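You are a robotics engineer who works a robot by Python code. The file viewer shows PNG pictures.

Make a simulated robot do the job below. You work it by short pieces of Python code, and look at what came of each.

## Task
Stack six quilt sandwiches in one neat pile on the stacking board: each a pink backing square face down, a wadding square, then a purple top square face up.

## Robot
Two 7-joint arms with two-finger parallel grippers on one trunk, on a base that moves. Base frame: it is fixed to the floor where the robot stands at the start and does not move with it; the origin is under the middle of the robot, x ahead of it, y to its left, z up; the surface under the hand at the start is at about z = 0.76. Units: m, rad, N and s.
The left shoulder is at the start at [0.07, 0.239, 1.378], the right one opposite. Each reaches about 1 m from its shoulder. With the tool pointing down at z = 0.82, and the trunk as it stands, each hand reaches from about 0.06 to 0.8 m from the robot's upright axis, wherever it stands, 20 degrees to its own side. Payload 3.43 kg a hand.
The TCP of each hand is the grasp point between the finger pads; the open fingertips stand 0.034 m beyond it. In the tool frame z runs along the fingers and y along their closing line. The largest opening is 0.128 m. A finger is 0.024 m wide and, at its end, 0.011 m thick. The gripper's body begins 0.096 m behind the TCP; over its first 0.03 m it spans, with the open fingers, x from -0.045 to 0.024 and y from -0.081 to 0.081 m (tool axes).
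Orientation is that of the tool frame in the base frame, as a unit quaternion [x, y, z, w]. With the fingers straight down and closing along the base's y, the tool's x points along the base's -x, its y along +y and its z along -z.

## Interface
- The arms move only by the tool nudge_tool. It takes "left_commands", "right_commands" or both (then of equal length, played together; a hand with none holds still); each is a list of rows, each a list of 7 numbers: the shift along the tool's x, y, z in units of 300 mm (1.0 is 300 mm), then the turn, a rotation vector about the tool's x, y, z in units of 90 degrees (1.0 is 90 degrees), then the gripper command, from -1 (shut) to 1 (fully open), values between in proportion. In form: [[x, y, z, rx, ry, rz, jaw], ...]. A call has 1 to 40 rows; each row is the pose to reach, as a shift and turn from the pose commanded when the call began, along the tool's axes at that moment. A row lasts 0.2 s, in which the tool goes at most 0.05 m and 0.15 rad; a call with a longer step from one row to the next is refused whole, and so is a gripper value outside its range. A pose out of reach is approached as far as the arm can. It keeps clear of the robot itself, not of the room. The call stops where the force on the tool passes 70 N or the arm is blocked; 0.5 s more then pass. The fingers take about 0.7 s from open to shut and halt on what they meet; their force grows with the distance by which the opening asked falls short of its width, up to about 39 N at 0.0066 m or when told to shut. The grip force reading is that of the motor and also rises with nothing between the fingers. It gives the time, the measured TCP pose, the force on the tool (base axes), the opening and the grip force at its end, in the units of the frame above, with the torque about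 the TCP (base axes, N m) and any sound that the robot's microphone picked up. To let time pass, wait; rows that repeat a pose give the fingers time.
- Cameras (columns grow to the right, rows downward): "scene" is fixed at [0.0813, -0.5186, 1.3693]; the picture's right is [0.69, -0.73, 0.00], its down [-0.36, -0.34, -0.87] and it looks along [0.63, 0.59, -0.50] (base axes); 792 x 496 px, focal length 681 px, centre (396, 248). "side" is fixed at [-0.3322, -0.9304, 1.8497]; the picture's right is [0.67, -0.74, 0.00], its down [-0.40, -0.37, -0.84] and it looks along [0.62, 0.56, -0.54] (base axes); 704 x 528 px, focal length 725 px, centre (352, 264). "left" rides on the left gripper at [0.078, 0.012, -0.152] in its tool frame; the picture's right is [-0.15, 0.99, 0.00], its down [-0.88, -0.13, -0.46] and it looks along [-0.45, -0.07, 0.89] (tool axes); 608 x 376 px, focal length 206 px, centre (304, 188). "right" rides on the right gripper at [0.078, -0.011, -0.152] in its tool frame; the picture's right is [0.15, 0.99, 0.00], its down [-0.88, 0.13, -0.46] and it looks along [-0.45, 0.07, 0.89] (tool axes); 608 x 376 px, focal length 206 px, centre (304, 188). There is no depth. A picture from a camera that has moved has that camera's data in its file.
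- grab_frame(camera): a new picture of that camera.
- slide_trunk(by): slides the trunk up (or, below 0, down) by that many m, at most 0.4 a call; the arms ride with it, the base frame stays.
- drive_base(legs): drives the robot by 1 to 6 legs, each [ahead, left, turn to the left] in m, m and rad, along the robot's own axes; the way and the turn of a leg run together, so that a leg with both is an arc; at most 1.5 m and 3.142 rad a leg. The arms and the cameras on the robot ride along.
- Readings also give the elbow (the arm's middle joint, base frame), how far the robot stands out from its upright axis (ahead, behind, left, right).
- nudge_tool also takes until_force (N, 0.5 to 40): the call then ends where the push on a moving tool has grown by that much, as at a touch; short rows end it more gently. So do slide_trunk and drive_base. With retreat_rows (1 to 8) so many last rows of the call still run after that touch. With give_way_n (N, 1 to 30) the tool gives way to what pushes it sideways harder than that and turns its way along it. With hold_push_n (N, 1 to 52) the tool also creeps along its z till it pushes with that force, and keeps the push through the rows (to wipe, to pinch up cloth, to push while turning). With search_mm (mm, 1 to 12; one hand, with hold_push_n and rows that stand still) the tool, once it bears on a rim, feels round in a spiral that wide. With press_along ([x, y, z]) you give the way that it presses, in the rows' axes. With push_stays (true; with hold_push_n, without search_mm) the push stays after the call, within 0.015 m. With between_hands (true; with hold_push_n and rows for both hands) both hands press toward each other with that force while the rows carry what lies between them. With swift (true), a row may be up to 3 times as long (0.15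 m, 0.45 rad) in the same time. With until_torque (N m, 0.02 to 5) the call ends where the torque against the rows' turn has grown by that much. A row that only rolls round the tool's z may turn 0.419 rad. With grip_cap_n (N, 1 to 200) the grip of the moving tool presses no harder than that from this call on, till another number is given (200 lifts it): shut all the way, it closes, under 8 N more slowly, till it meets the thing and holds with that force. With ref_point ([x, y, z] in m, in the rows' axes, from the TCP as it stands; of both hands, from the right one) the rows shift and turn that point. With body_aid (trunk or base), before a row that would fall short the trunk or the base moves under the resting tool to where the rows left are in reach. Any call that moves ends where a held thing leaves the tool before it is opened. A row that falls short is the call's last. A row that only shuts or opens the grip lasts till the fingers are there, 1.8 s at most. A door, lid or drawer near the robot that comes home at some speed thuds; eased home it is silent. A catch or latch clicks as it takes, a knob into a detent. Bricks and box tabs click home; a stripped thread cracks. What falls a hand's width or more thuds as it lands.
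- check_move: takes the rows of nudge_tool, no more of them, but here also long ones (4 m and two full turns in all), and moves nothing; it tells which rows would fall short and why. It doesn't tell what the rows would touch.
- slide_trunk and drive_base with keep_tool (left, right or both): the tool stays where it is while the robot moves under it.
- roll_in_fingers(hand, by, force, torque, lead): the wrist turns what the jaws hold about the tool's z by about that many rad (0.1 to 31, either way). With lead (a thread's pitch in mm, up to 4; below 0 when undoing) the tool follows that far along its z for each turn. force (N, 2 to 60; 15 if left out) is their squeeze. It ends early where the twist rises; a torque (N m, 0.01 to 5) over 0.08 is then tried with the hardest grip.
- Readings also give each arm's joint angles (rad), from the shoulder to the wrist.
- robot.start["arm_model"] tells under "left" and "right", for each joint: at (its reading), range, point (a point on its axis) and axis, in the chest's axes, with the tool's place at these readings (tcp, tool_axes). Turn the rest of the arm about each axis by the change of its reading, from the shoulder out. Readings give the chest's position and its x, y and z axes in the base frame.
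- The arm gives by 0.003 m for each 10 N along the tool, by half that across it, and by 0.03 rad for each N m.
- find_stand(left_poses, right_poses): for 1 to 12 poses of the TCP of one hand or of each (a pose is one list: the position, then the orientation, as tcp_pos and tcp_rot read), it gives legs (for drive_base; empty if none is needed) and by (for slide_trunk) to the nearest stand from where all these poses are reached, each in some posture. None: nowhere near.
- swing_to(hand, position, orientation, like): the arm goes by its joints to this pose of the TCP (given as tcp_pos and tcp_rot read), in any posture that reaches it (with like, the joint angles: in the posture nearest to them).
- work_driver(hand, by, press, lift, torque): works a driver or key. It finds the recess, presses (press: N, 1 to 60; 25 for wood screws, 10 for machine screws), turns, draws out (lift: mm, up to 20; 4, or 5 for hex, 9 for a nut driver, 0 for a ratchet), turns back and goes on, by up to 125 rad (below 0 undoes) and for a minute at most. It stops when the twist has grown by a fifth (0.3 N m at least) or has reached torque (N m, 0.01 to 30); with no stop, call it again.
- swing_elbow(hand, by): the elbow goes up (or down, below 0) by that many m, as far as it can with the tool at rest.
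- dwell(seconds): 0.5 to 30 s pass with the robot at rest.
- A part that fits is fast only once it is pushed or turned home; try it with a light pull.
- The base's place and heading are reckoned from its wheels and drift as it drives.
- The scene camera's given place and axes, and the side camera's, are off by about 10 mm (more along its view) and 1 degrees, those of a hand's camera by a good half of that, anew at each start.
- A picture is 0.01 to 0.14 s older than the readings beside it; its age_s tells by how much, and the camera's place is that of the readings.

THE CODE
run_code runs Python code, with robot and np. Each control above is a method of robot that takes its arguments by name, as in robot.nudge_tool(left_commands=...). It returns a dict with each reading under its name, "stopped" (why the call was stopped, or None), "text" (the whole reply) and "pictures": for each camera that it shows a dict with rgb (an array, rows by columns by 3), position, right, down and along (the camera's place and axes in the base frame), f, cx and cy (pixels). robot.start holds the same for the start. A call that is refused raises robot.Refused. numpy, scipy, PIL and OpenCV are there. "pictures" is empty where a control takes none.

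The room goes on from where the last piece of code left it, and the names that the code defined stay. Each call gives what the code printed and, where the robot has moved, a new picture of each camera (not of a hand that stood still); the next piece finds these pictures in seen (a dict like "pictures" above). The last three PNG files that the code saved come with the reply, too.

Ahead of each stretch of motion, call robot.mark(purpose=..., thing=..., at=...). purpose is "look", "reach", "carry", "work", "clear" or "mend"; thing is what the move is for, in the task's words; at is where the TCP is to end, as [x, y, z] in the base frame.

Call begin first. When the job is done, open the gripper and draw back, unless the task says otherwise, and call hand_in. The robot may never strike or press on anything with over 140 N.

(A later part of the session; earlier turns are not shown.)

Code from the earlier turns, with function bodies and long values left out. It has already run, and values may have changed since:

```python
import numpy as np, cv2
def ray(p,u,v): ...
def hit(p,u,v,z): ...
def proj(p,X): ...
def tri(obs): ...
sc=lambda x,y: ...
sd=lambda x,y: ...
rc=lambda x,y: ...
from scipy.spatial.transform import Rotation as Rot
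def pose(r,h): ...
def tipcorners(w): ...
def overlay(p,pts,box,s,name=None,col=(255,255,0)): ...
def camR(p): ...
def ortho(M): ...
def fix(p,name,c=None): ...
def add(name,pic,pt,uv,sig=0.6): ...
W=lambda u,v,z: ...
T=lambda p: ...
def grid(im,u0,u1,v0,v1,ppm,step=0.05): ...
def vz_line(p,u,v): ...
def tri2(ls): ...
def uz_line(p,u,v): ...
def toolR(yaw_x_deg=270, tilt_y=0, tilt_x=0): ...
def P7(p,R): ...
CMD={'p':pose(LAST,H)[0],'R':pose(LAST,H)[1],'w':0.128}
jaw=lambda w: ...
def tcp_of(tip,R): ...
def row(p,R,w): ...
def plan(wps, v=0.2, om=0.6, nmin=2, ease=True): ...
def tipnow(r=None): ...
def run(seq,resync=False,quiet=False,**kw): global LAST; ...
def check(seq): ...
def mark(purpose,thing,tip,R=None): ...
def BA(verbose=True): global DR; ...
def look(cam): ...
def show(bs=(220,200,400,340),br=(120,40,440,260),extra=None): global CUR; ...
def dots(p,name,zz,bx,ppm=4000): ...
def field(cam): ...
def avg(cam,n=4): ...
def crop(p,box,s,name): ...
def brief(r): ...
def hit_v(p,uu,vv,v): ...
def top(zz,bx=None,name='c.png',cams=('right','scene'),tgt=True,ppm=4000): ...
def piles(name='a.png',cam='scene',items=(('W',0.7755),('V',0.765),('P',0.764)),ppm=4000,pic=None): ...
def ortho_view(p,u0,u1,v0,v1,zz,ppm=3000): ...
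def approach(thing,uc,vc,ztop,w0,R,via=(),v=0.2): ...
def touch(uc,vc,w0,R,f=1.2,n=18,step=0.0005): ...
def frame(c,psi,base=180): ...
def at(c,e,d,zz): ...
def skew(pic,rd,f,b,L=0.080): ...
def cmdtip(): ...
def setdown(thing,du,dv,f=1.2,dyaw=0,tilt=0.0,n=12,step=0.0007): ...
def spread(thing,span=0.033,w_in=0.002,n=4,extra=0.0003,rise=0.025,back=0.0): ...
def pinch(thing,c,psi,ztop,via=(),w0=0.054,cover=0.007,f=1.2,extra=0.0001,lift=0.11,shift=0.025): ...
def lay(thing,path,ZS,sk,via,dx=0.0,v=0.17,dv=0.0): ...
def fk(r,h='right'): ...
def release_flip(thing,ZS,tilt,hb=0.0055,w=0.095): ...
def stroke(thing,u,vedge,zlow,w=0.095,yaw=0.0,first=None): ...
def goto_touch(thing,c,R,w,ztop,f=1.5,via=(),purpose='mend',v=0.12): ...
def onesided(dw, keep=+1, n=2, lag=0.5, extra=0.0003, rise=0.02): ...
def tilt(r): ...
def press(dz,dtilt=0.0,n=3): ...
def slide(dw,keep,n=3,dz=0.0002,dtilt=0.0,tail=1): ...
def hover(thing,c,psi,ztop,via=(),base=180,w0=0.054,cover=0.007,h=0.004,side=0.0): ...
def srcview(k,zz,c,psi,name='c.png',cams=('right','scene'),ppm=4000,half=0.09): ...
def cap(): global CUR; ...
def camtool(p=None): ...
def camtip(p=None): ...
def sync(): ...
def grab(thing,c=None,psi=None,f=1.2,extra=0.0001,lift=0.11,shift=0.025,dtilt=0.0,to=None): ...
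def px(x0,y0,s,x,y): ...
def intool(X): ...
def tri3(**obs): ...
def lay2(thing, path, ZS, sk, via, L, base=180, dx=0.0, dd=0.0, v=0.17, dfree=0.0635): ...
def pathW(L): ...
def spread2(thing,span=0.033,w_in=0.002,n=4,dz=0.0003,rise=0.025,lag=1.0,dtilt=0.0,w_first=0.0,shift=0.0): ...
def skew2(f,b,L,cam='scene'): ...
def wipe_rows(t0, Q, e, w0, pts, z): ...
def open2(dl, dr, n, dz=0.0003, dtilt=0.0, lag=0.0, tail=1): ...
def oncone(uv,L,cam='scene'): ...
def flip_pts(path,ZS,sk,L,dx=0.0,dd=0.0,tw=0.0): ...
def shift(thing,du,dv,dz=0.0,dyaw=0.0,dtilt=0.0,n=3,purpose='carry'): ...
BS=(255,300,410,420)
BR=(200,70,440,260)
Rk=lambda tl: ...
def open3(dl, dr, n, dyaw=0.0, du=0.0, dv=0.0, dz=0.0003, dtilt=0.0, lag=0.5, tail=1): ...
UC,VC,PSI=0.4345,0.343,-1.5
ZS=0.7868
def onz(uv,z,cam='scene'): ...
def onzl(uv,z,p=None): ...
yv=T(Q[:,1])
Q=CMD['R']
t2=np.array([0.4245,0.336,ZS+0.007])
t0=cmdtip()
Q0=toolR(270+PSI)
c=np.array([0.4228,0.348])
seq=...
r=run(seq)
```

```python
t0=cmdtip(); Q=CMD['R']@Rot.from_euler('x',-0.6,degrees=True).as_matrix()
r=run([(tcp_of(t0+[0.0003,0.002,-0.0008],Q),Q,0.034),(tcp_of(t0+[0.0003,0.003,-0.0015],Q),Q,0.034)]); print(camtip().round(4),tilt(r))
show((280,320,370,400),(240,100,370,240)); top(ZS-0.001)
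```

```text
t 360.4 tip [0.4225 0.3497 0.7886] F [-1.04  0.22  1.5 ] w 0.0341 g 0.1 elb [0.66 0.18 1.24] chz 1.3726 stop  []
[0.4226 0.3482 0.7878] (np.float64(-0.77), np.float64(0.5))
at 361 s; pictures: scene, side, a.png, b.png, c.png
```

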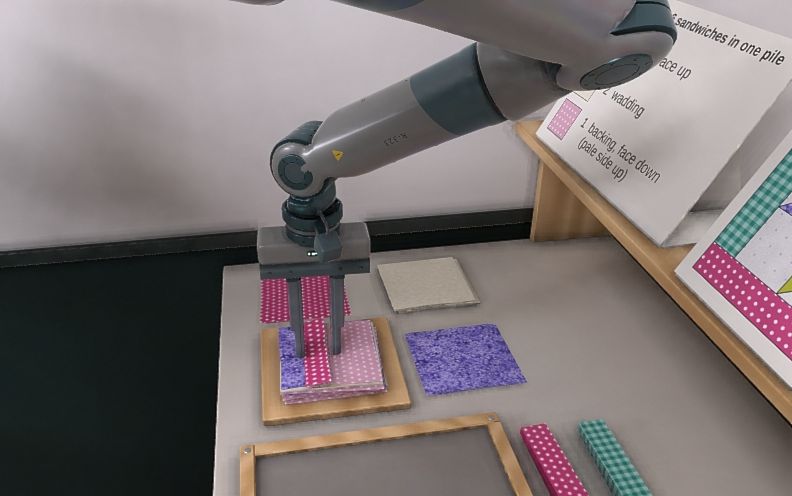

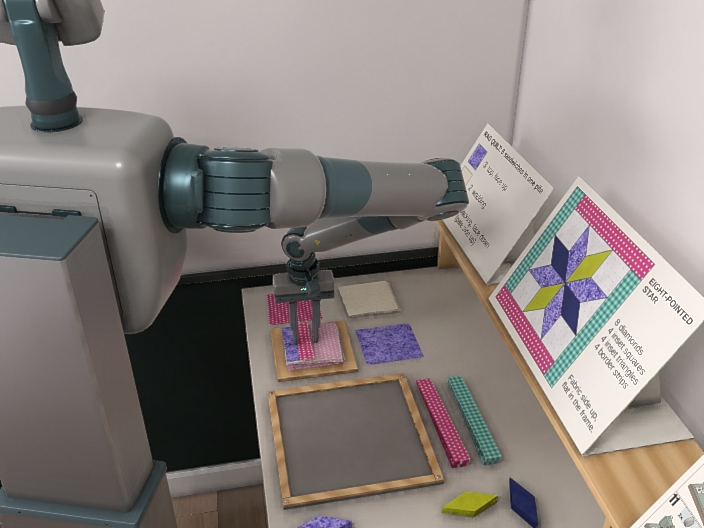

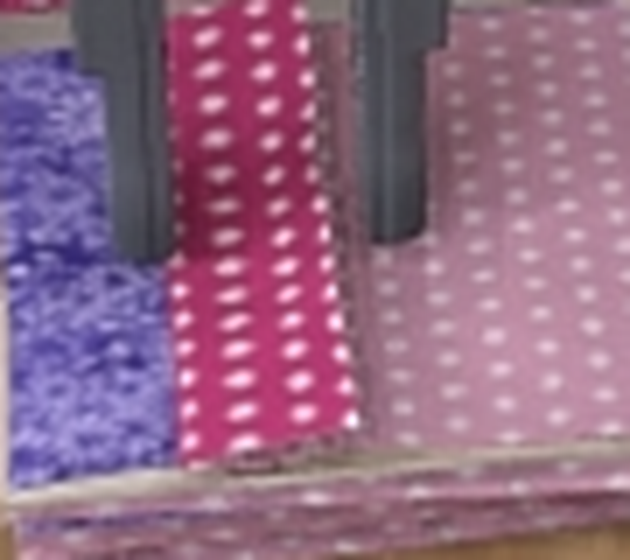

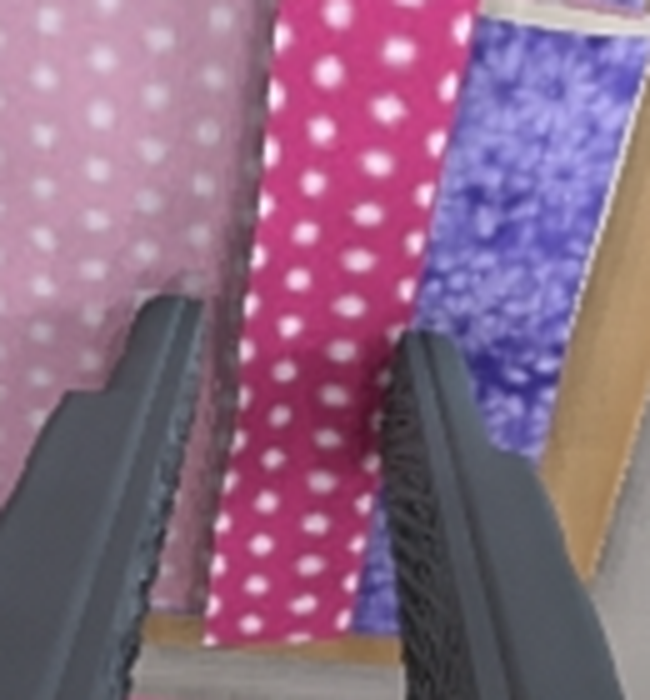

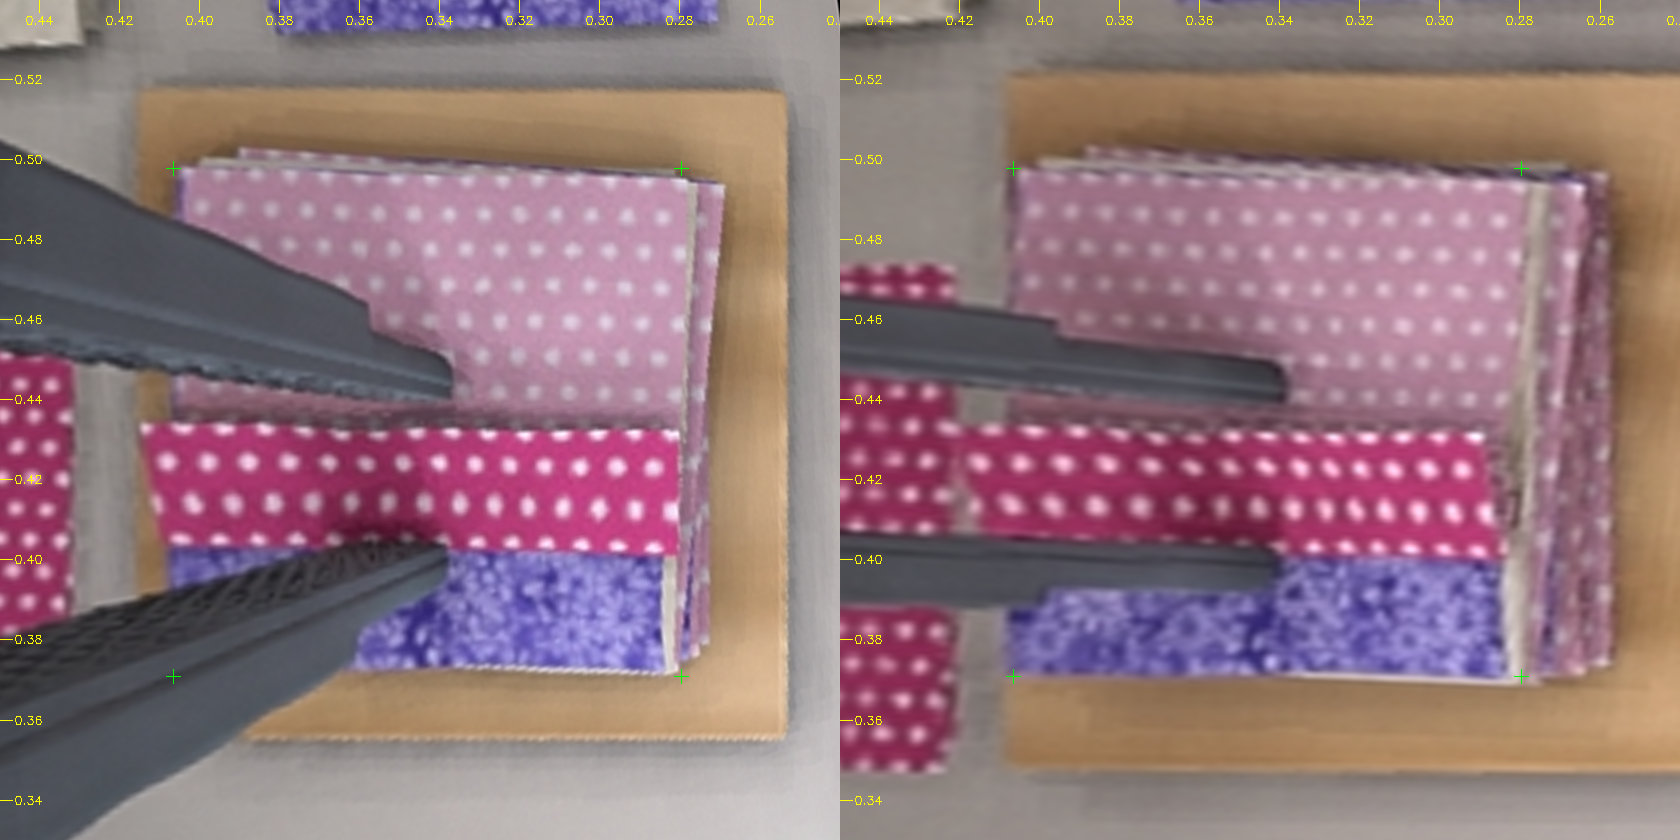

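```python
def hem_stroke(thing,z0=0.0015,end=True):
    t0=cmdtip(); Q=CMD['R']; e=T(Q[:,1])[:2]; e=e/np.linalg.norm(e)
    A=[(0.002,-0.0006,0.034),(0.004,-0.0006,0.030),(0.0055,-0.0002,0.026),(0.0075,0.0025,0.026)]
    B=[(0.0075+d,0.0025+z,0.026) for d,z in((0.004,0.0055),(0.011,0.011),(0.022,0.0145),(0.035,0.0145),(0.045,0.009))]
    seq=[(tcp_of(at(t0,e,d,t0[2]+z+z0),Q),Q,w) for d,z,w in A+(B if end else [])]
    mark('work',thing,T(seq[-1][0]+0.034*Q[:,2]),Q); return run(seq)
r=hem_stroke('pink backing square'); print(camtip().round(4))
show(BS,BR); top(ZS-0.001)
```

```text
t 362.9 tip [0.3698 0.3522 0.801 ] F [-0.4  0.7  0. ] w 0.026 g 0.1 elb [0.64 0.21 1.23] chz 1.369 stop  []
[0.3709 0.3511 0.8022]
at 363 s; pictures: scene, right, side, a.png, b.png, c.png
```

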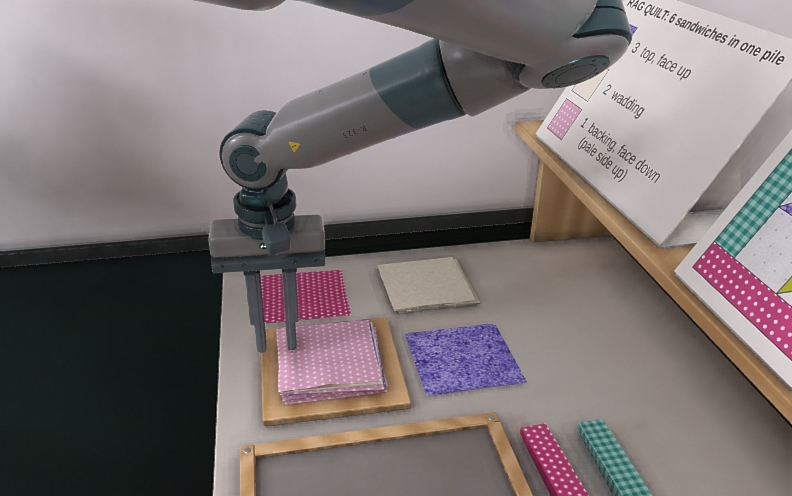

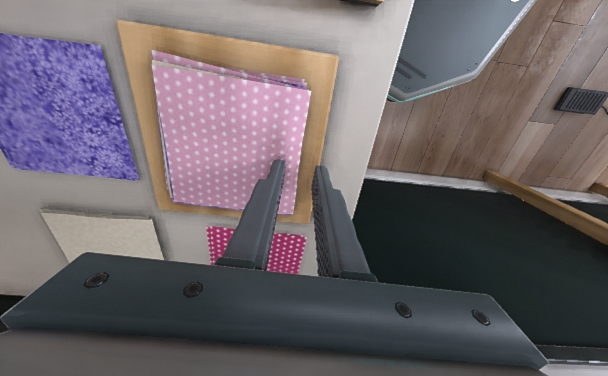

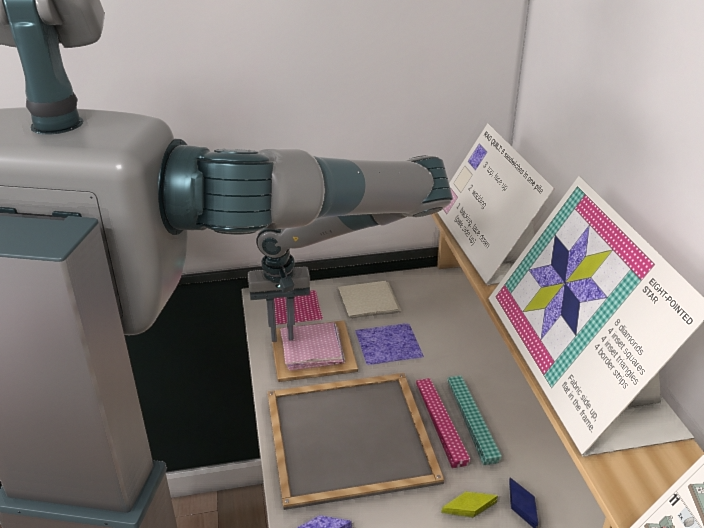

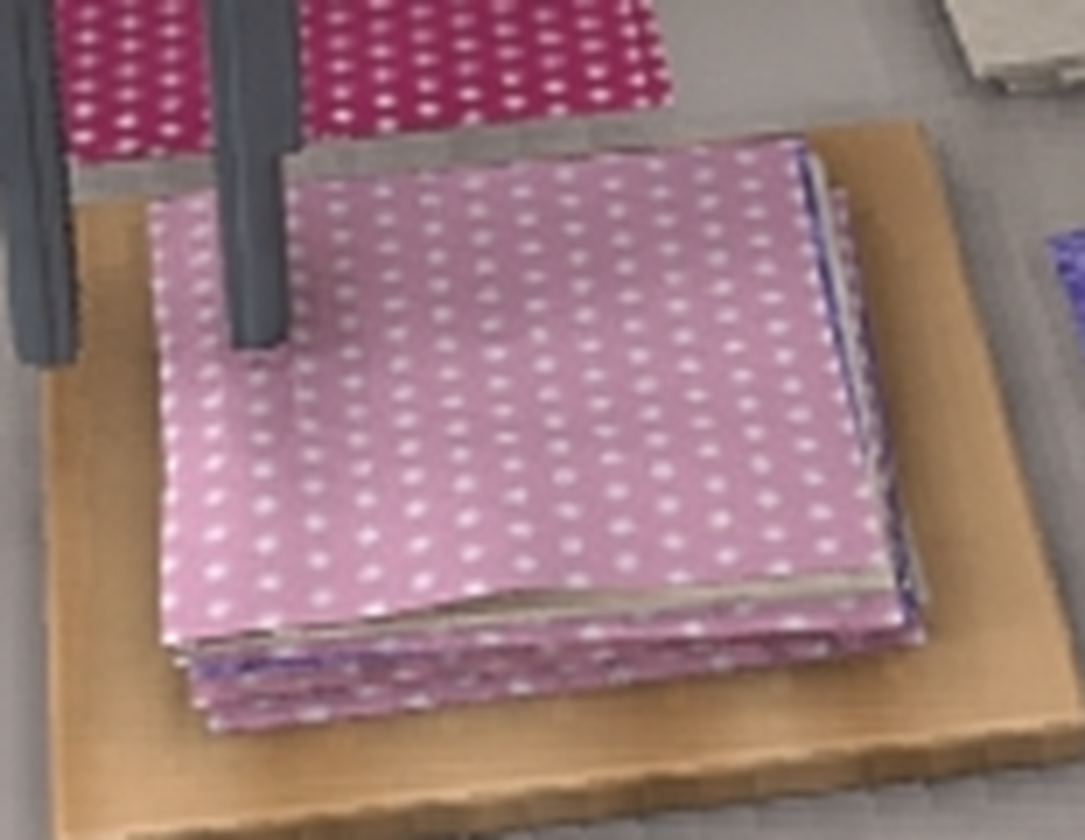

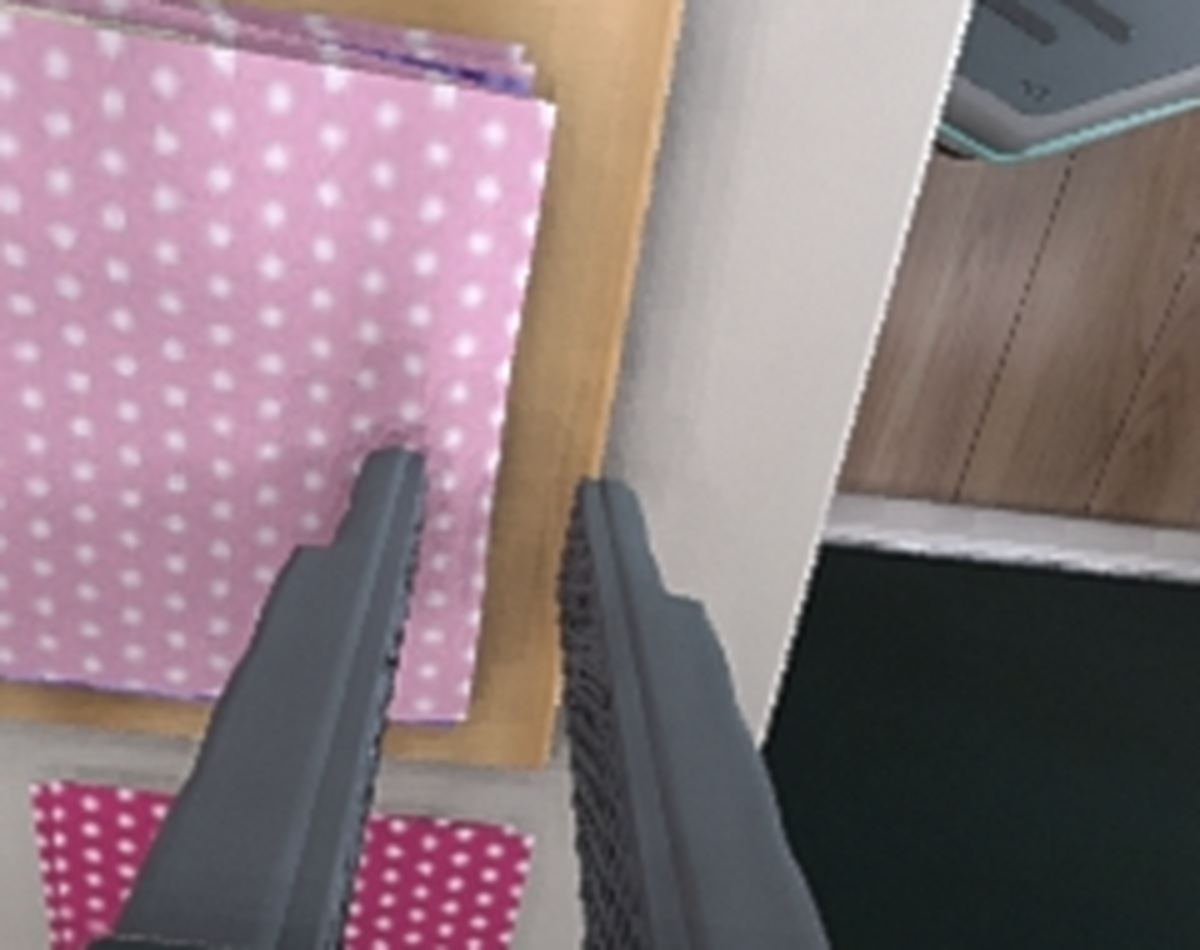

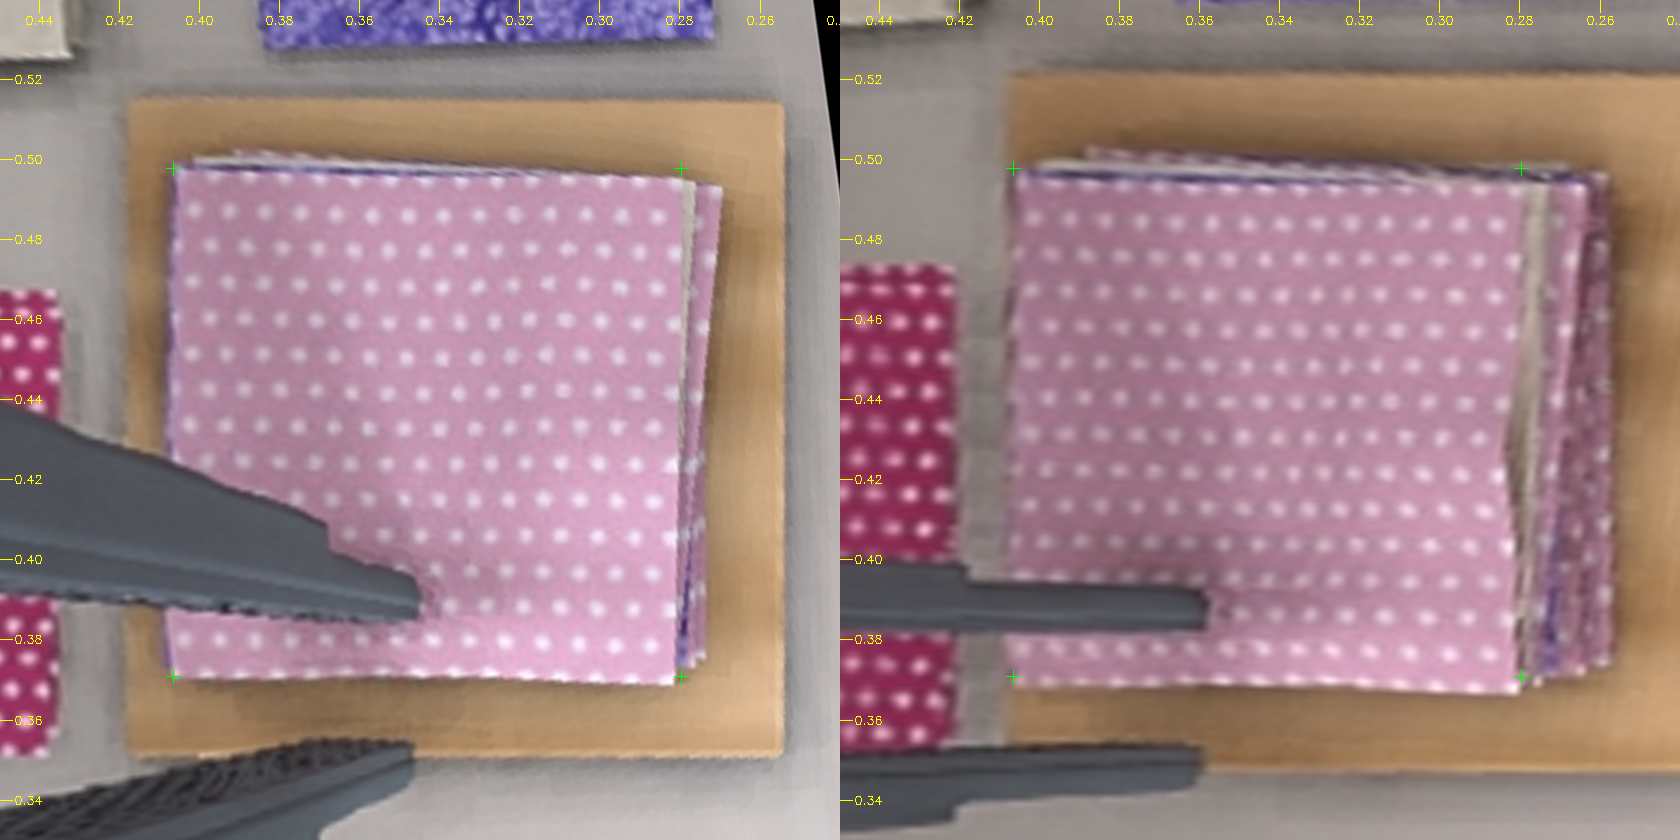

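```python
ZS=0.7882; UC,VC,PSI=0.434,0.343,-1.3
hover('wadding square',(0.6013,0.5148),1.75,0.7678,via=[((0.41,0.38,0.822),toolR(250)),((0.55,0.465,0.812),toolR(197))])
cap(); srcview('W',0.7665,(0.6013,0.5148),1.75)
```

```text
t 366.7 tip [0.6023 0.4836 0.7701] F [ 0.32 -0.26 -0.1 ] w 0.0539 g 0.0 elb [0.64 0.19 1.22] chz 1.3715 stop  []
aim [0.6022 0.4853 0.7678] tilt (np.float64(0.1), np.float64(-0.33))
at 367 s; pictures: scene, right, side, c.png
```

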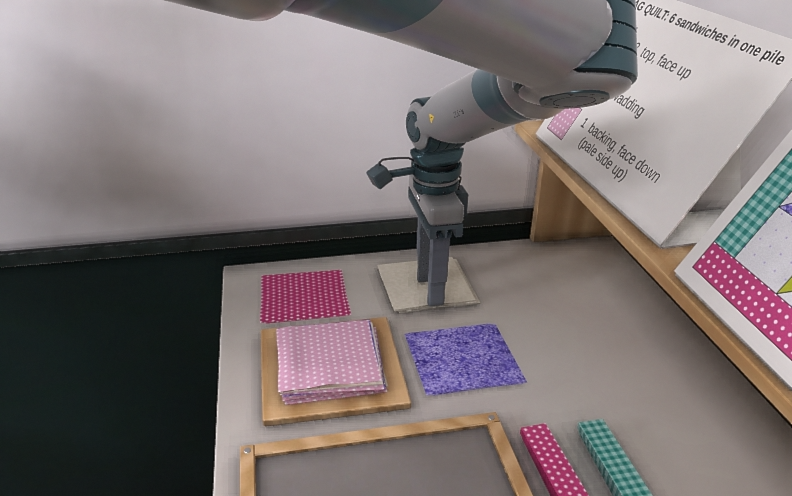

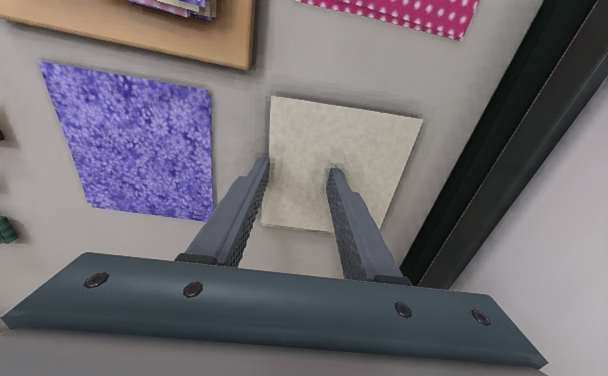

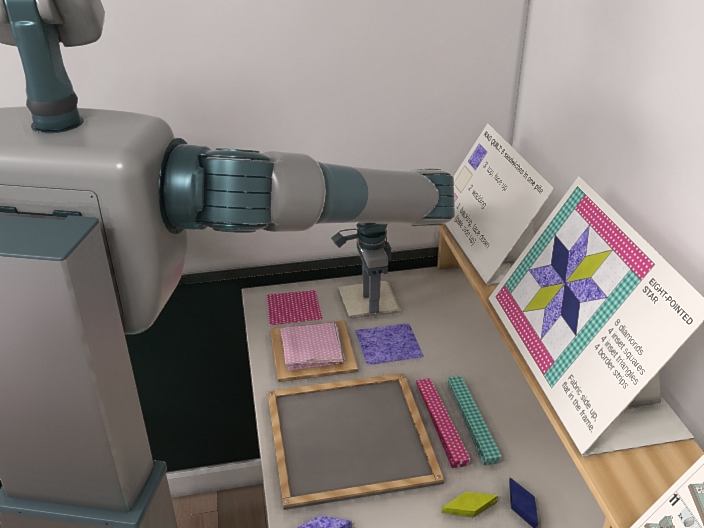

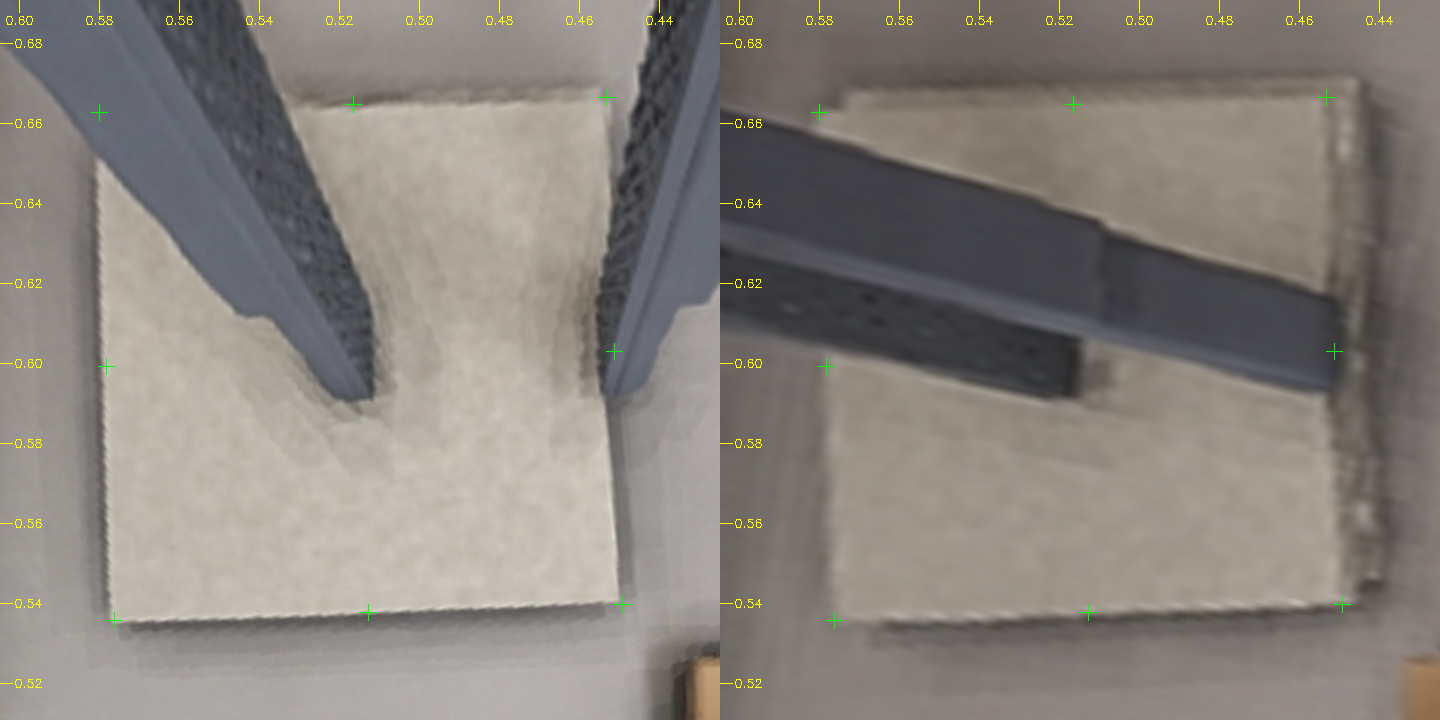

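```python
ok=grab('wadding square',c=(0.6013,0.5158),psi=1.8,lift=0.127); print(ok, camtip().round(4))
cap(); crop(CUR['scene'],(365,185,485,275),10,'a.png'); crop(CUR['right'],(240,70,360,190),9,'b.png')
```

```text
t 368.9 tip [0.6017 0.4871 0.769 ] F [-0.9  0.2  2.6] w 0.0539 g 0.0 elb [0.64 0.2  1.21] chz 1.3715 stop stopped in row 8 (right hand): the force on the tool changed by as muc []
tilt (np.float64(-0.04), np.float64(-0.25))
t 371.5 tip [0.6025 0.4881 0.7697] F [-0.02 -0.14  1.3 ] w 0.0035 g 22.5 elb [0.64 0.2  1.22] chz 1.3715 stop  []
t 373.1 tip [0.6011 0.5158 0.8963] F [-0.1  0.3  0. ] w 0.0038 g 39.1 elb [0.66 0.2  1.28] chz 1.3715 stop  []
True [0.6023 0.5147 0.8965]
at 374 s; pictures: scene, right, side, a.png, b.png
```

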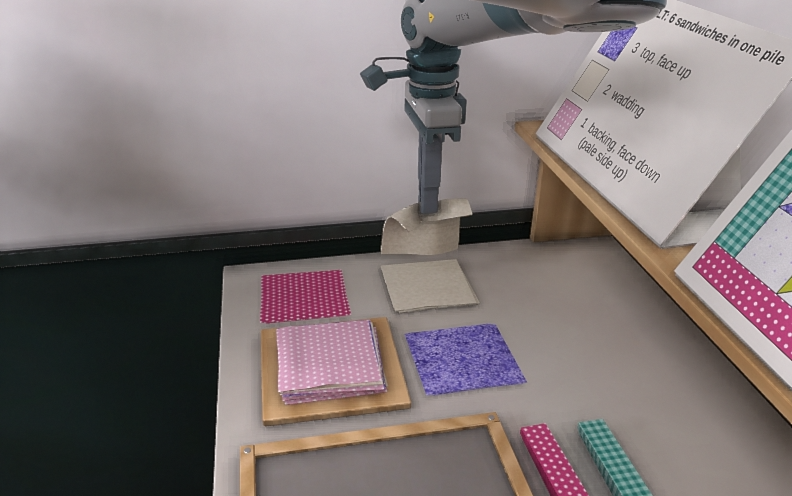

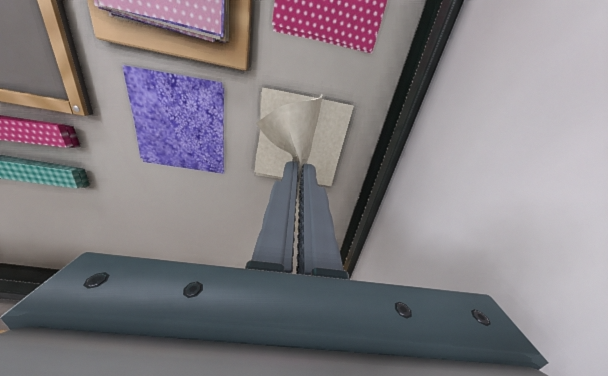

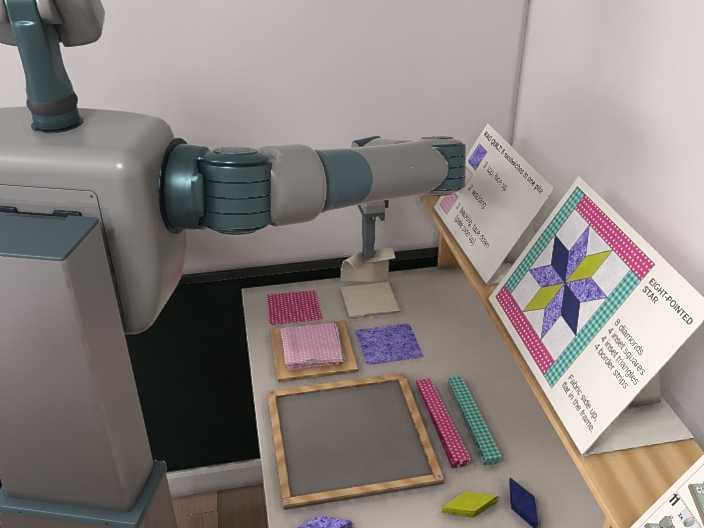

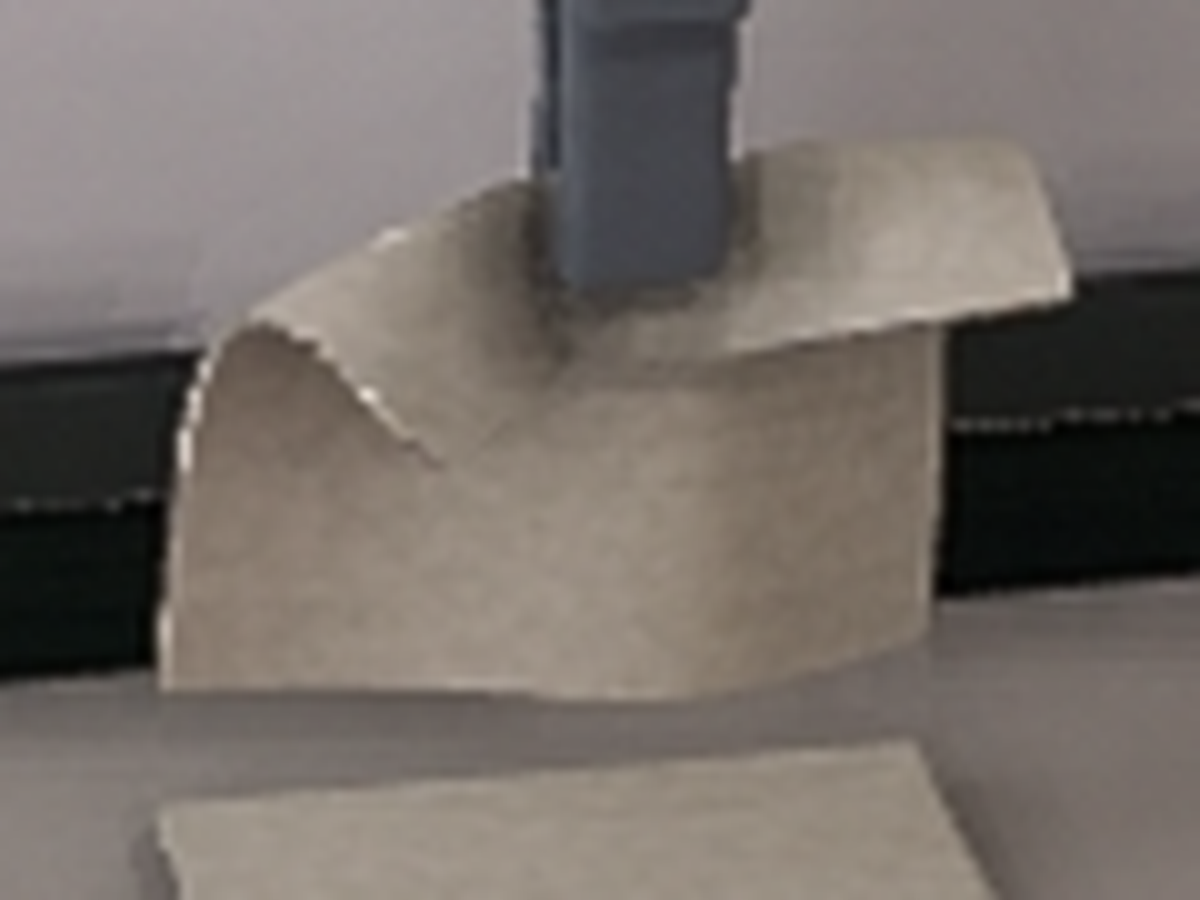

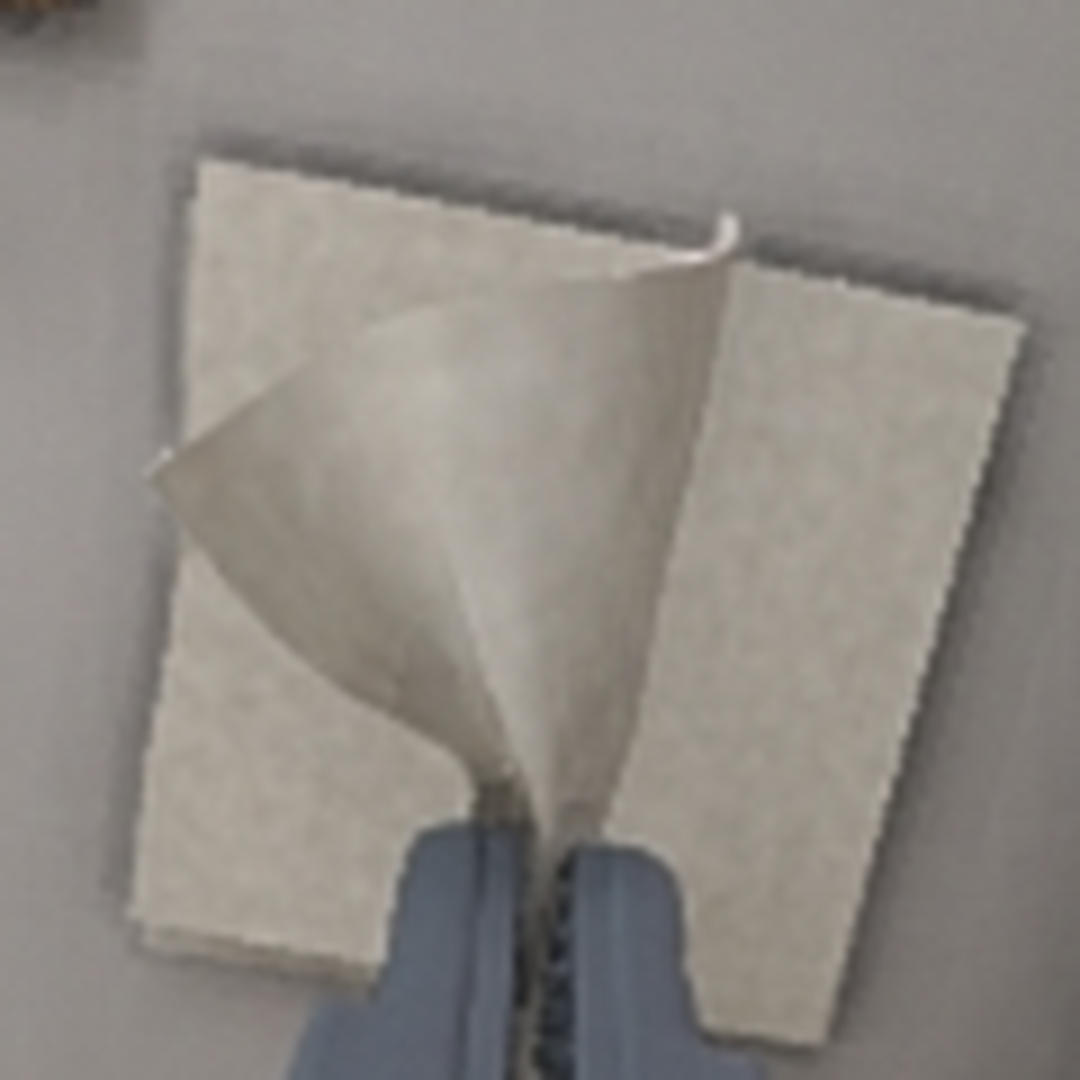

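```python
f=px(365,185,10,160,692); b=px(365,185,10,928,632); skew2(f,b,0.084); tri3(scene=f,right=px(240,70,9,725,212))
r=lay2('wadding square',pathW(0.084),ZS,2.8,[(0.50,0.44,0.902)],0.084,dd=0.0025)
show(BS,BR); top(ZS+0.002)
```

```text
L 0.084 corners [[0.0675, 0.0187, 0.0819], [-0.0544, 0.0144, 0.0828]] width 0.122 skew 4.5
table [0.5343 0.5257 0.8177] tool [0.0677 0.0137 0.0789] [array([ 0.5, -0. ]), array([ 0.3, -0.7])]
t 377.2 tip [0.432  0.324  0.7915] F [-0.8 -0.1  0.6] w 0.0038 g 39.0 elb [0.67 0.13 1.21] chz 1.3698 stop  []
aim [0.4336 0.325  0.7932] settled [0.432  0.3229 0.792 ]
at 377 s; pictures: scene, right, side, a.png, b.png, c.png
```

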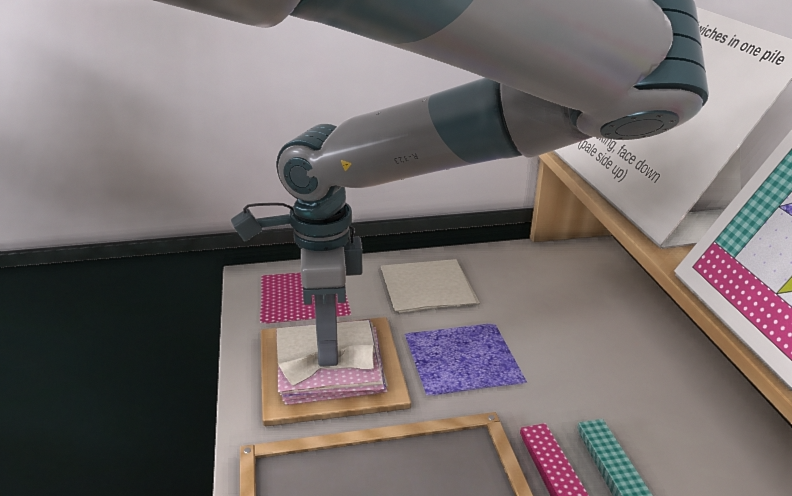

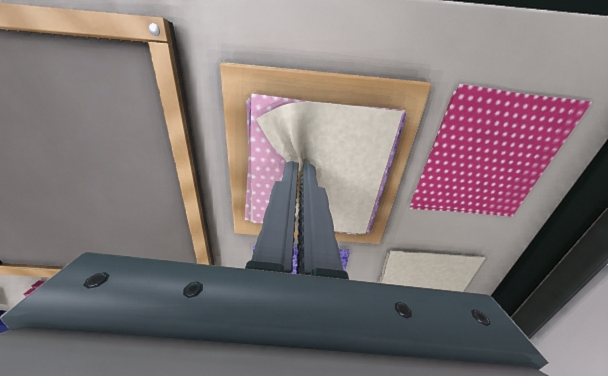

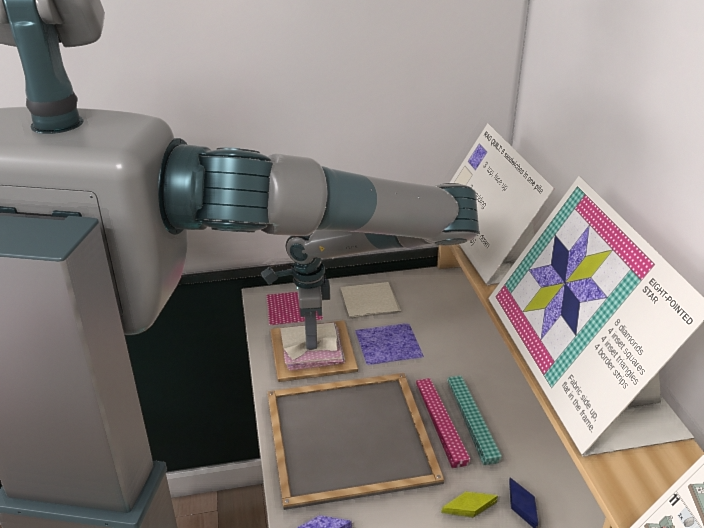

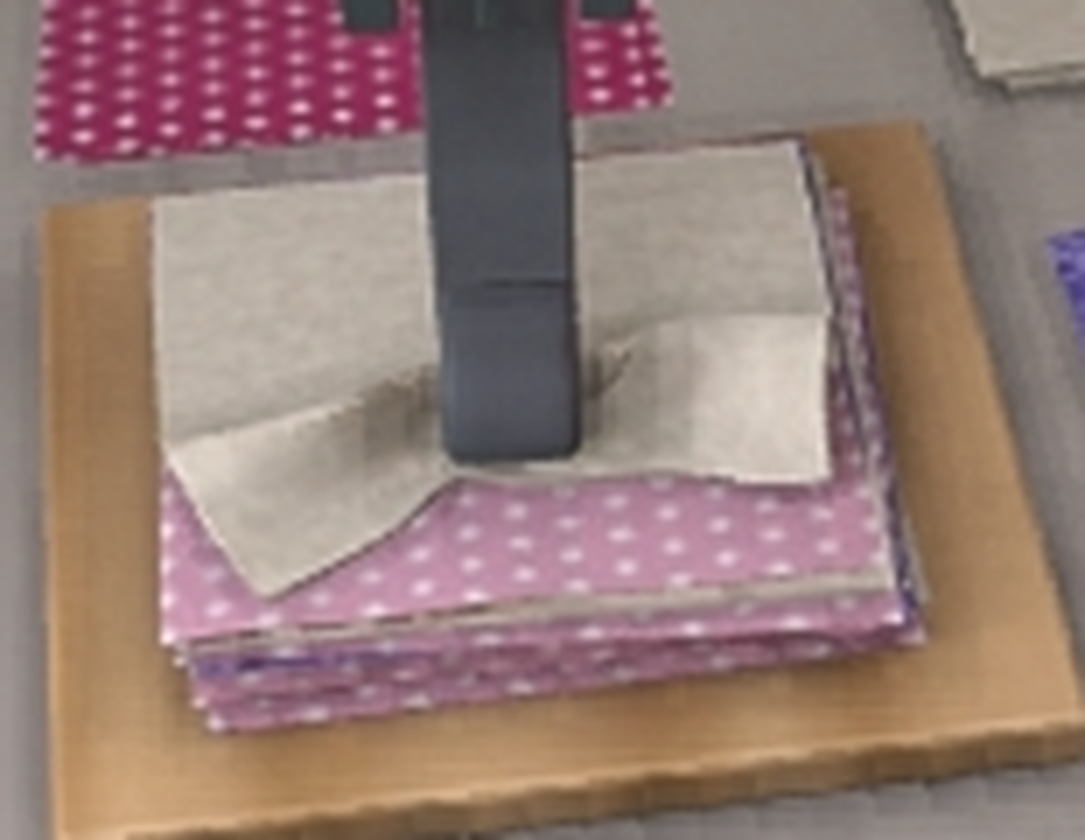

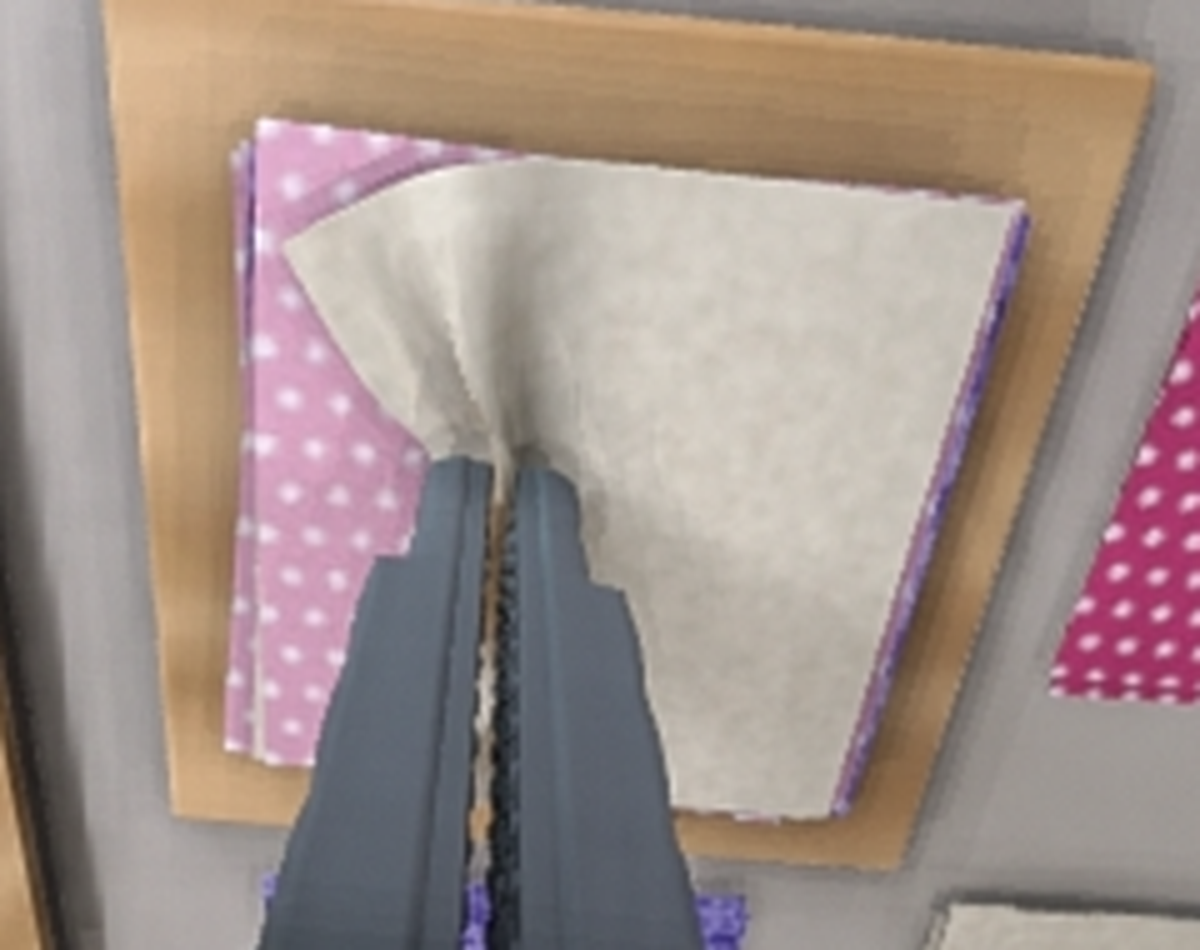

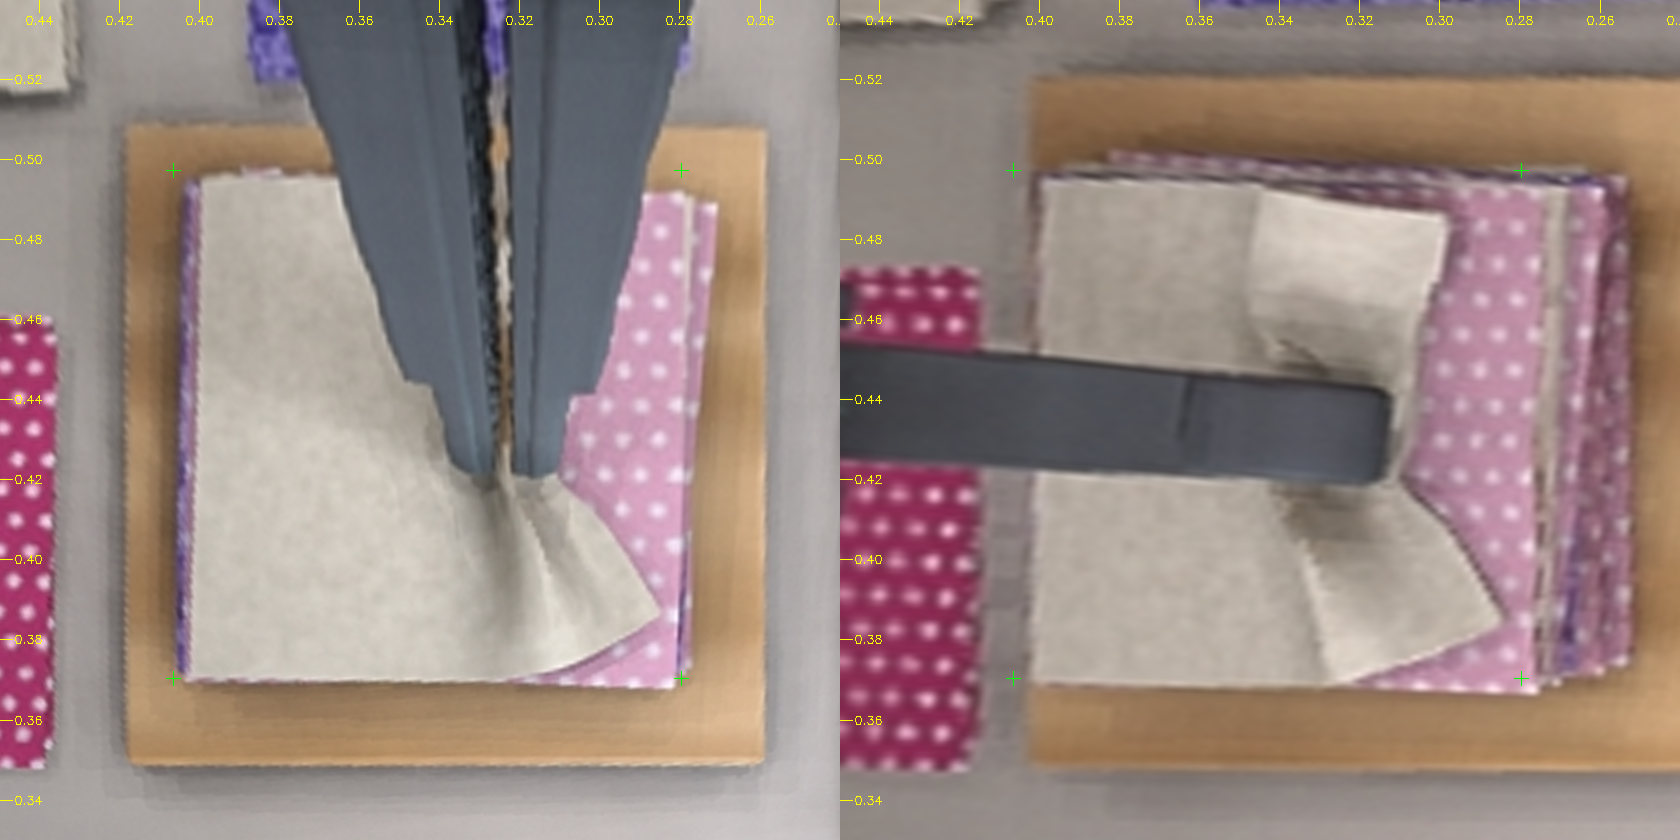

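```python
r=setdown('wadding square',0.001,0,f=1.3,tilt=-1.0); print(tilt(r))
CMD['w']=0.003
r=run(open2(0.006,0.027,9,dz=0.0004,lag=0.5)); print(tilt(r), camtip().round(4))
show(BS,BR); top(ZS+0.002)
```

```text
t 379.9 tip [0.4324 0.3238 0.7898] F [ 0.26 -0.18 -0.1 ] w 0.0038 g 38.9 elb [0.67 0.13 1.21] chz 1.3698 stop stopped in row 7 (right hand): the force on the tool changed by as muc []
(np.float64(-0.15), np.float64(0.07))
t 382.6 tip [0.4322 0.313  0.7886] F [0.  1.  2.3] w 0.0344 g 0.9 elb [0.67 0.12 1.21] chz 1.3698 stop  []
(np.float64(0.04), np.float64(-0.11)) [0.433  0.3125 0.7904]
at 383 s; pictures: scene, right, side, a.png, b.png, c.png
```

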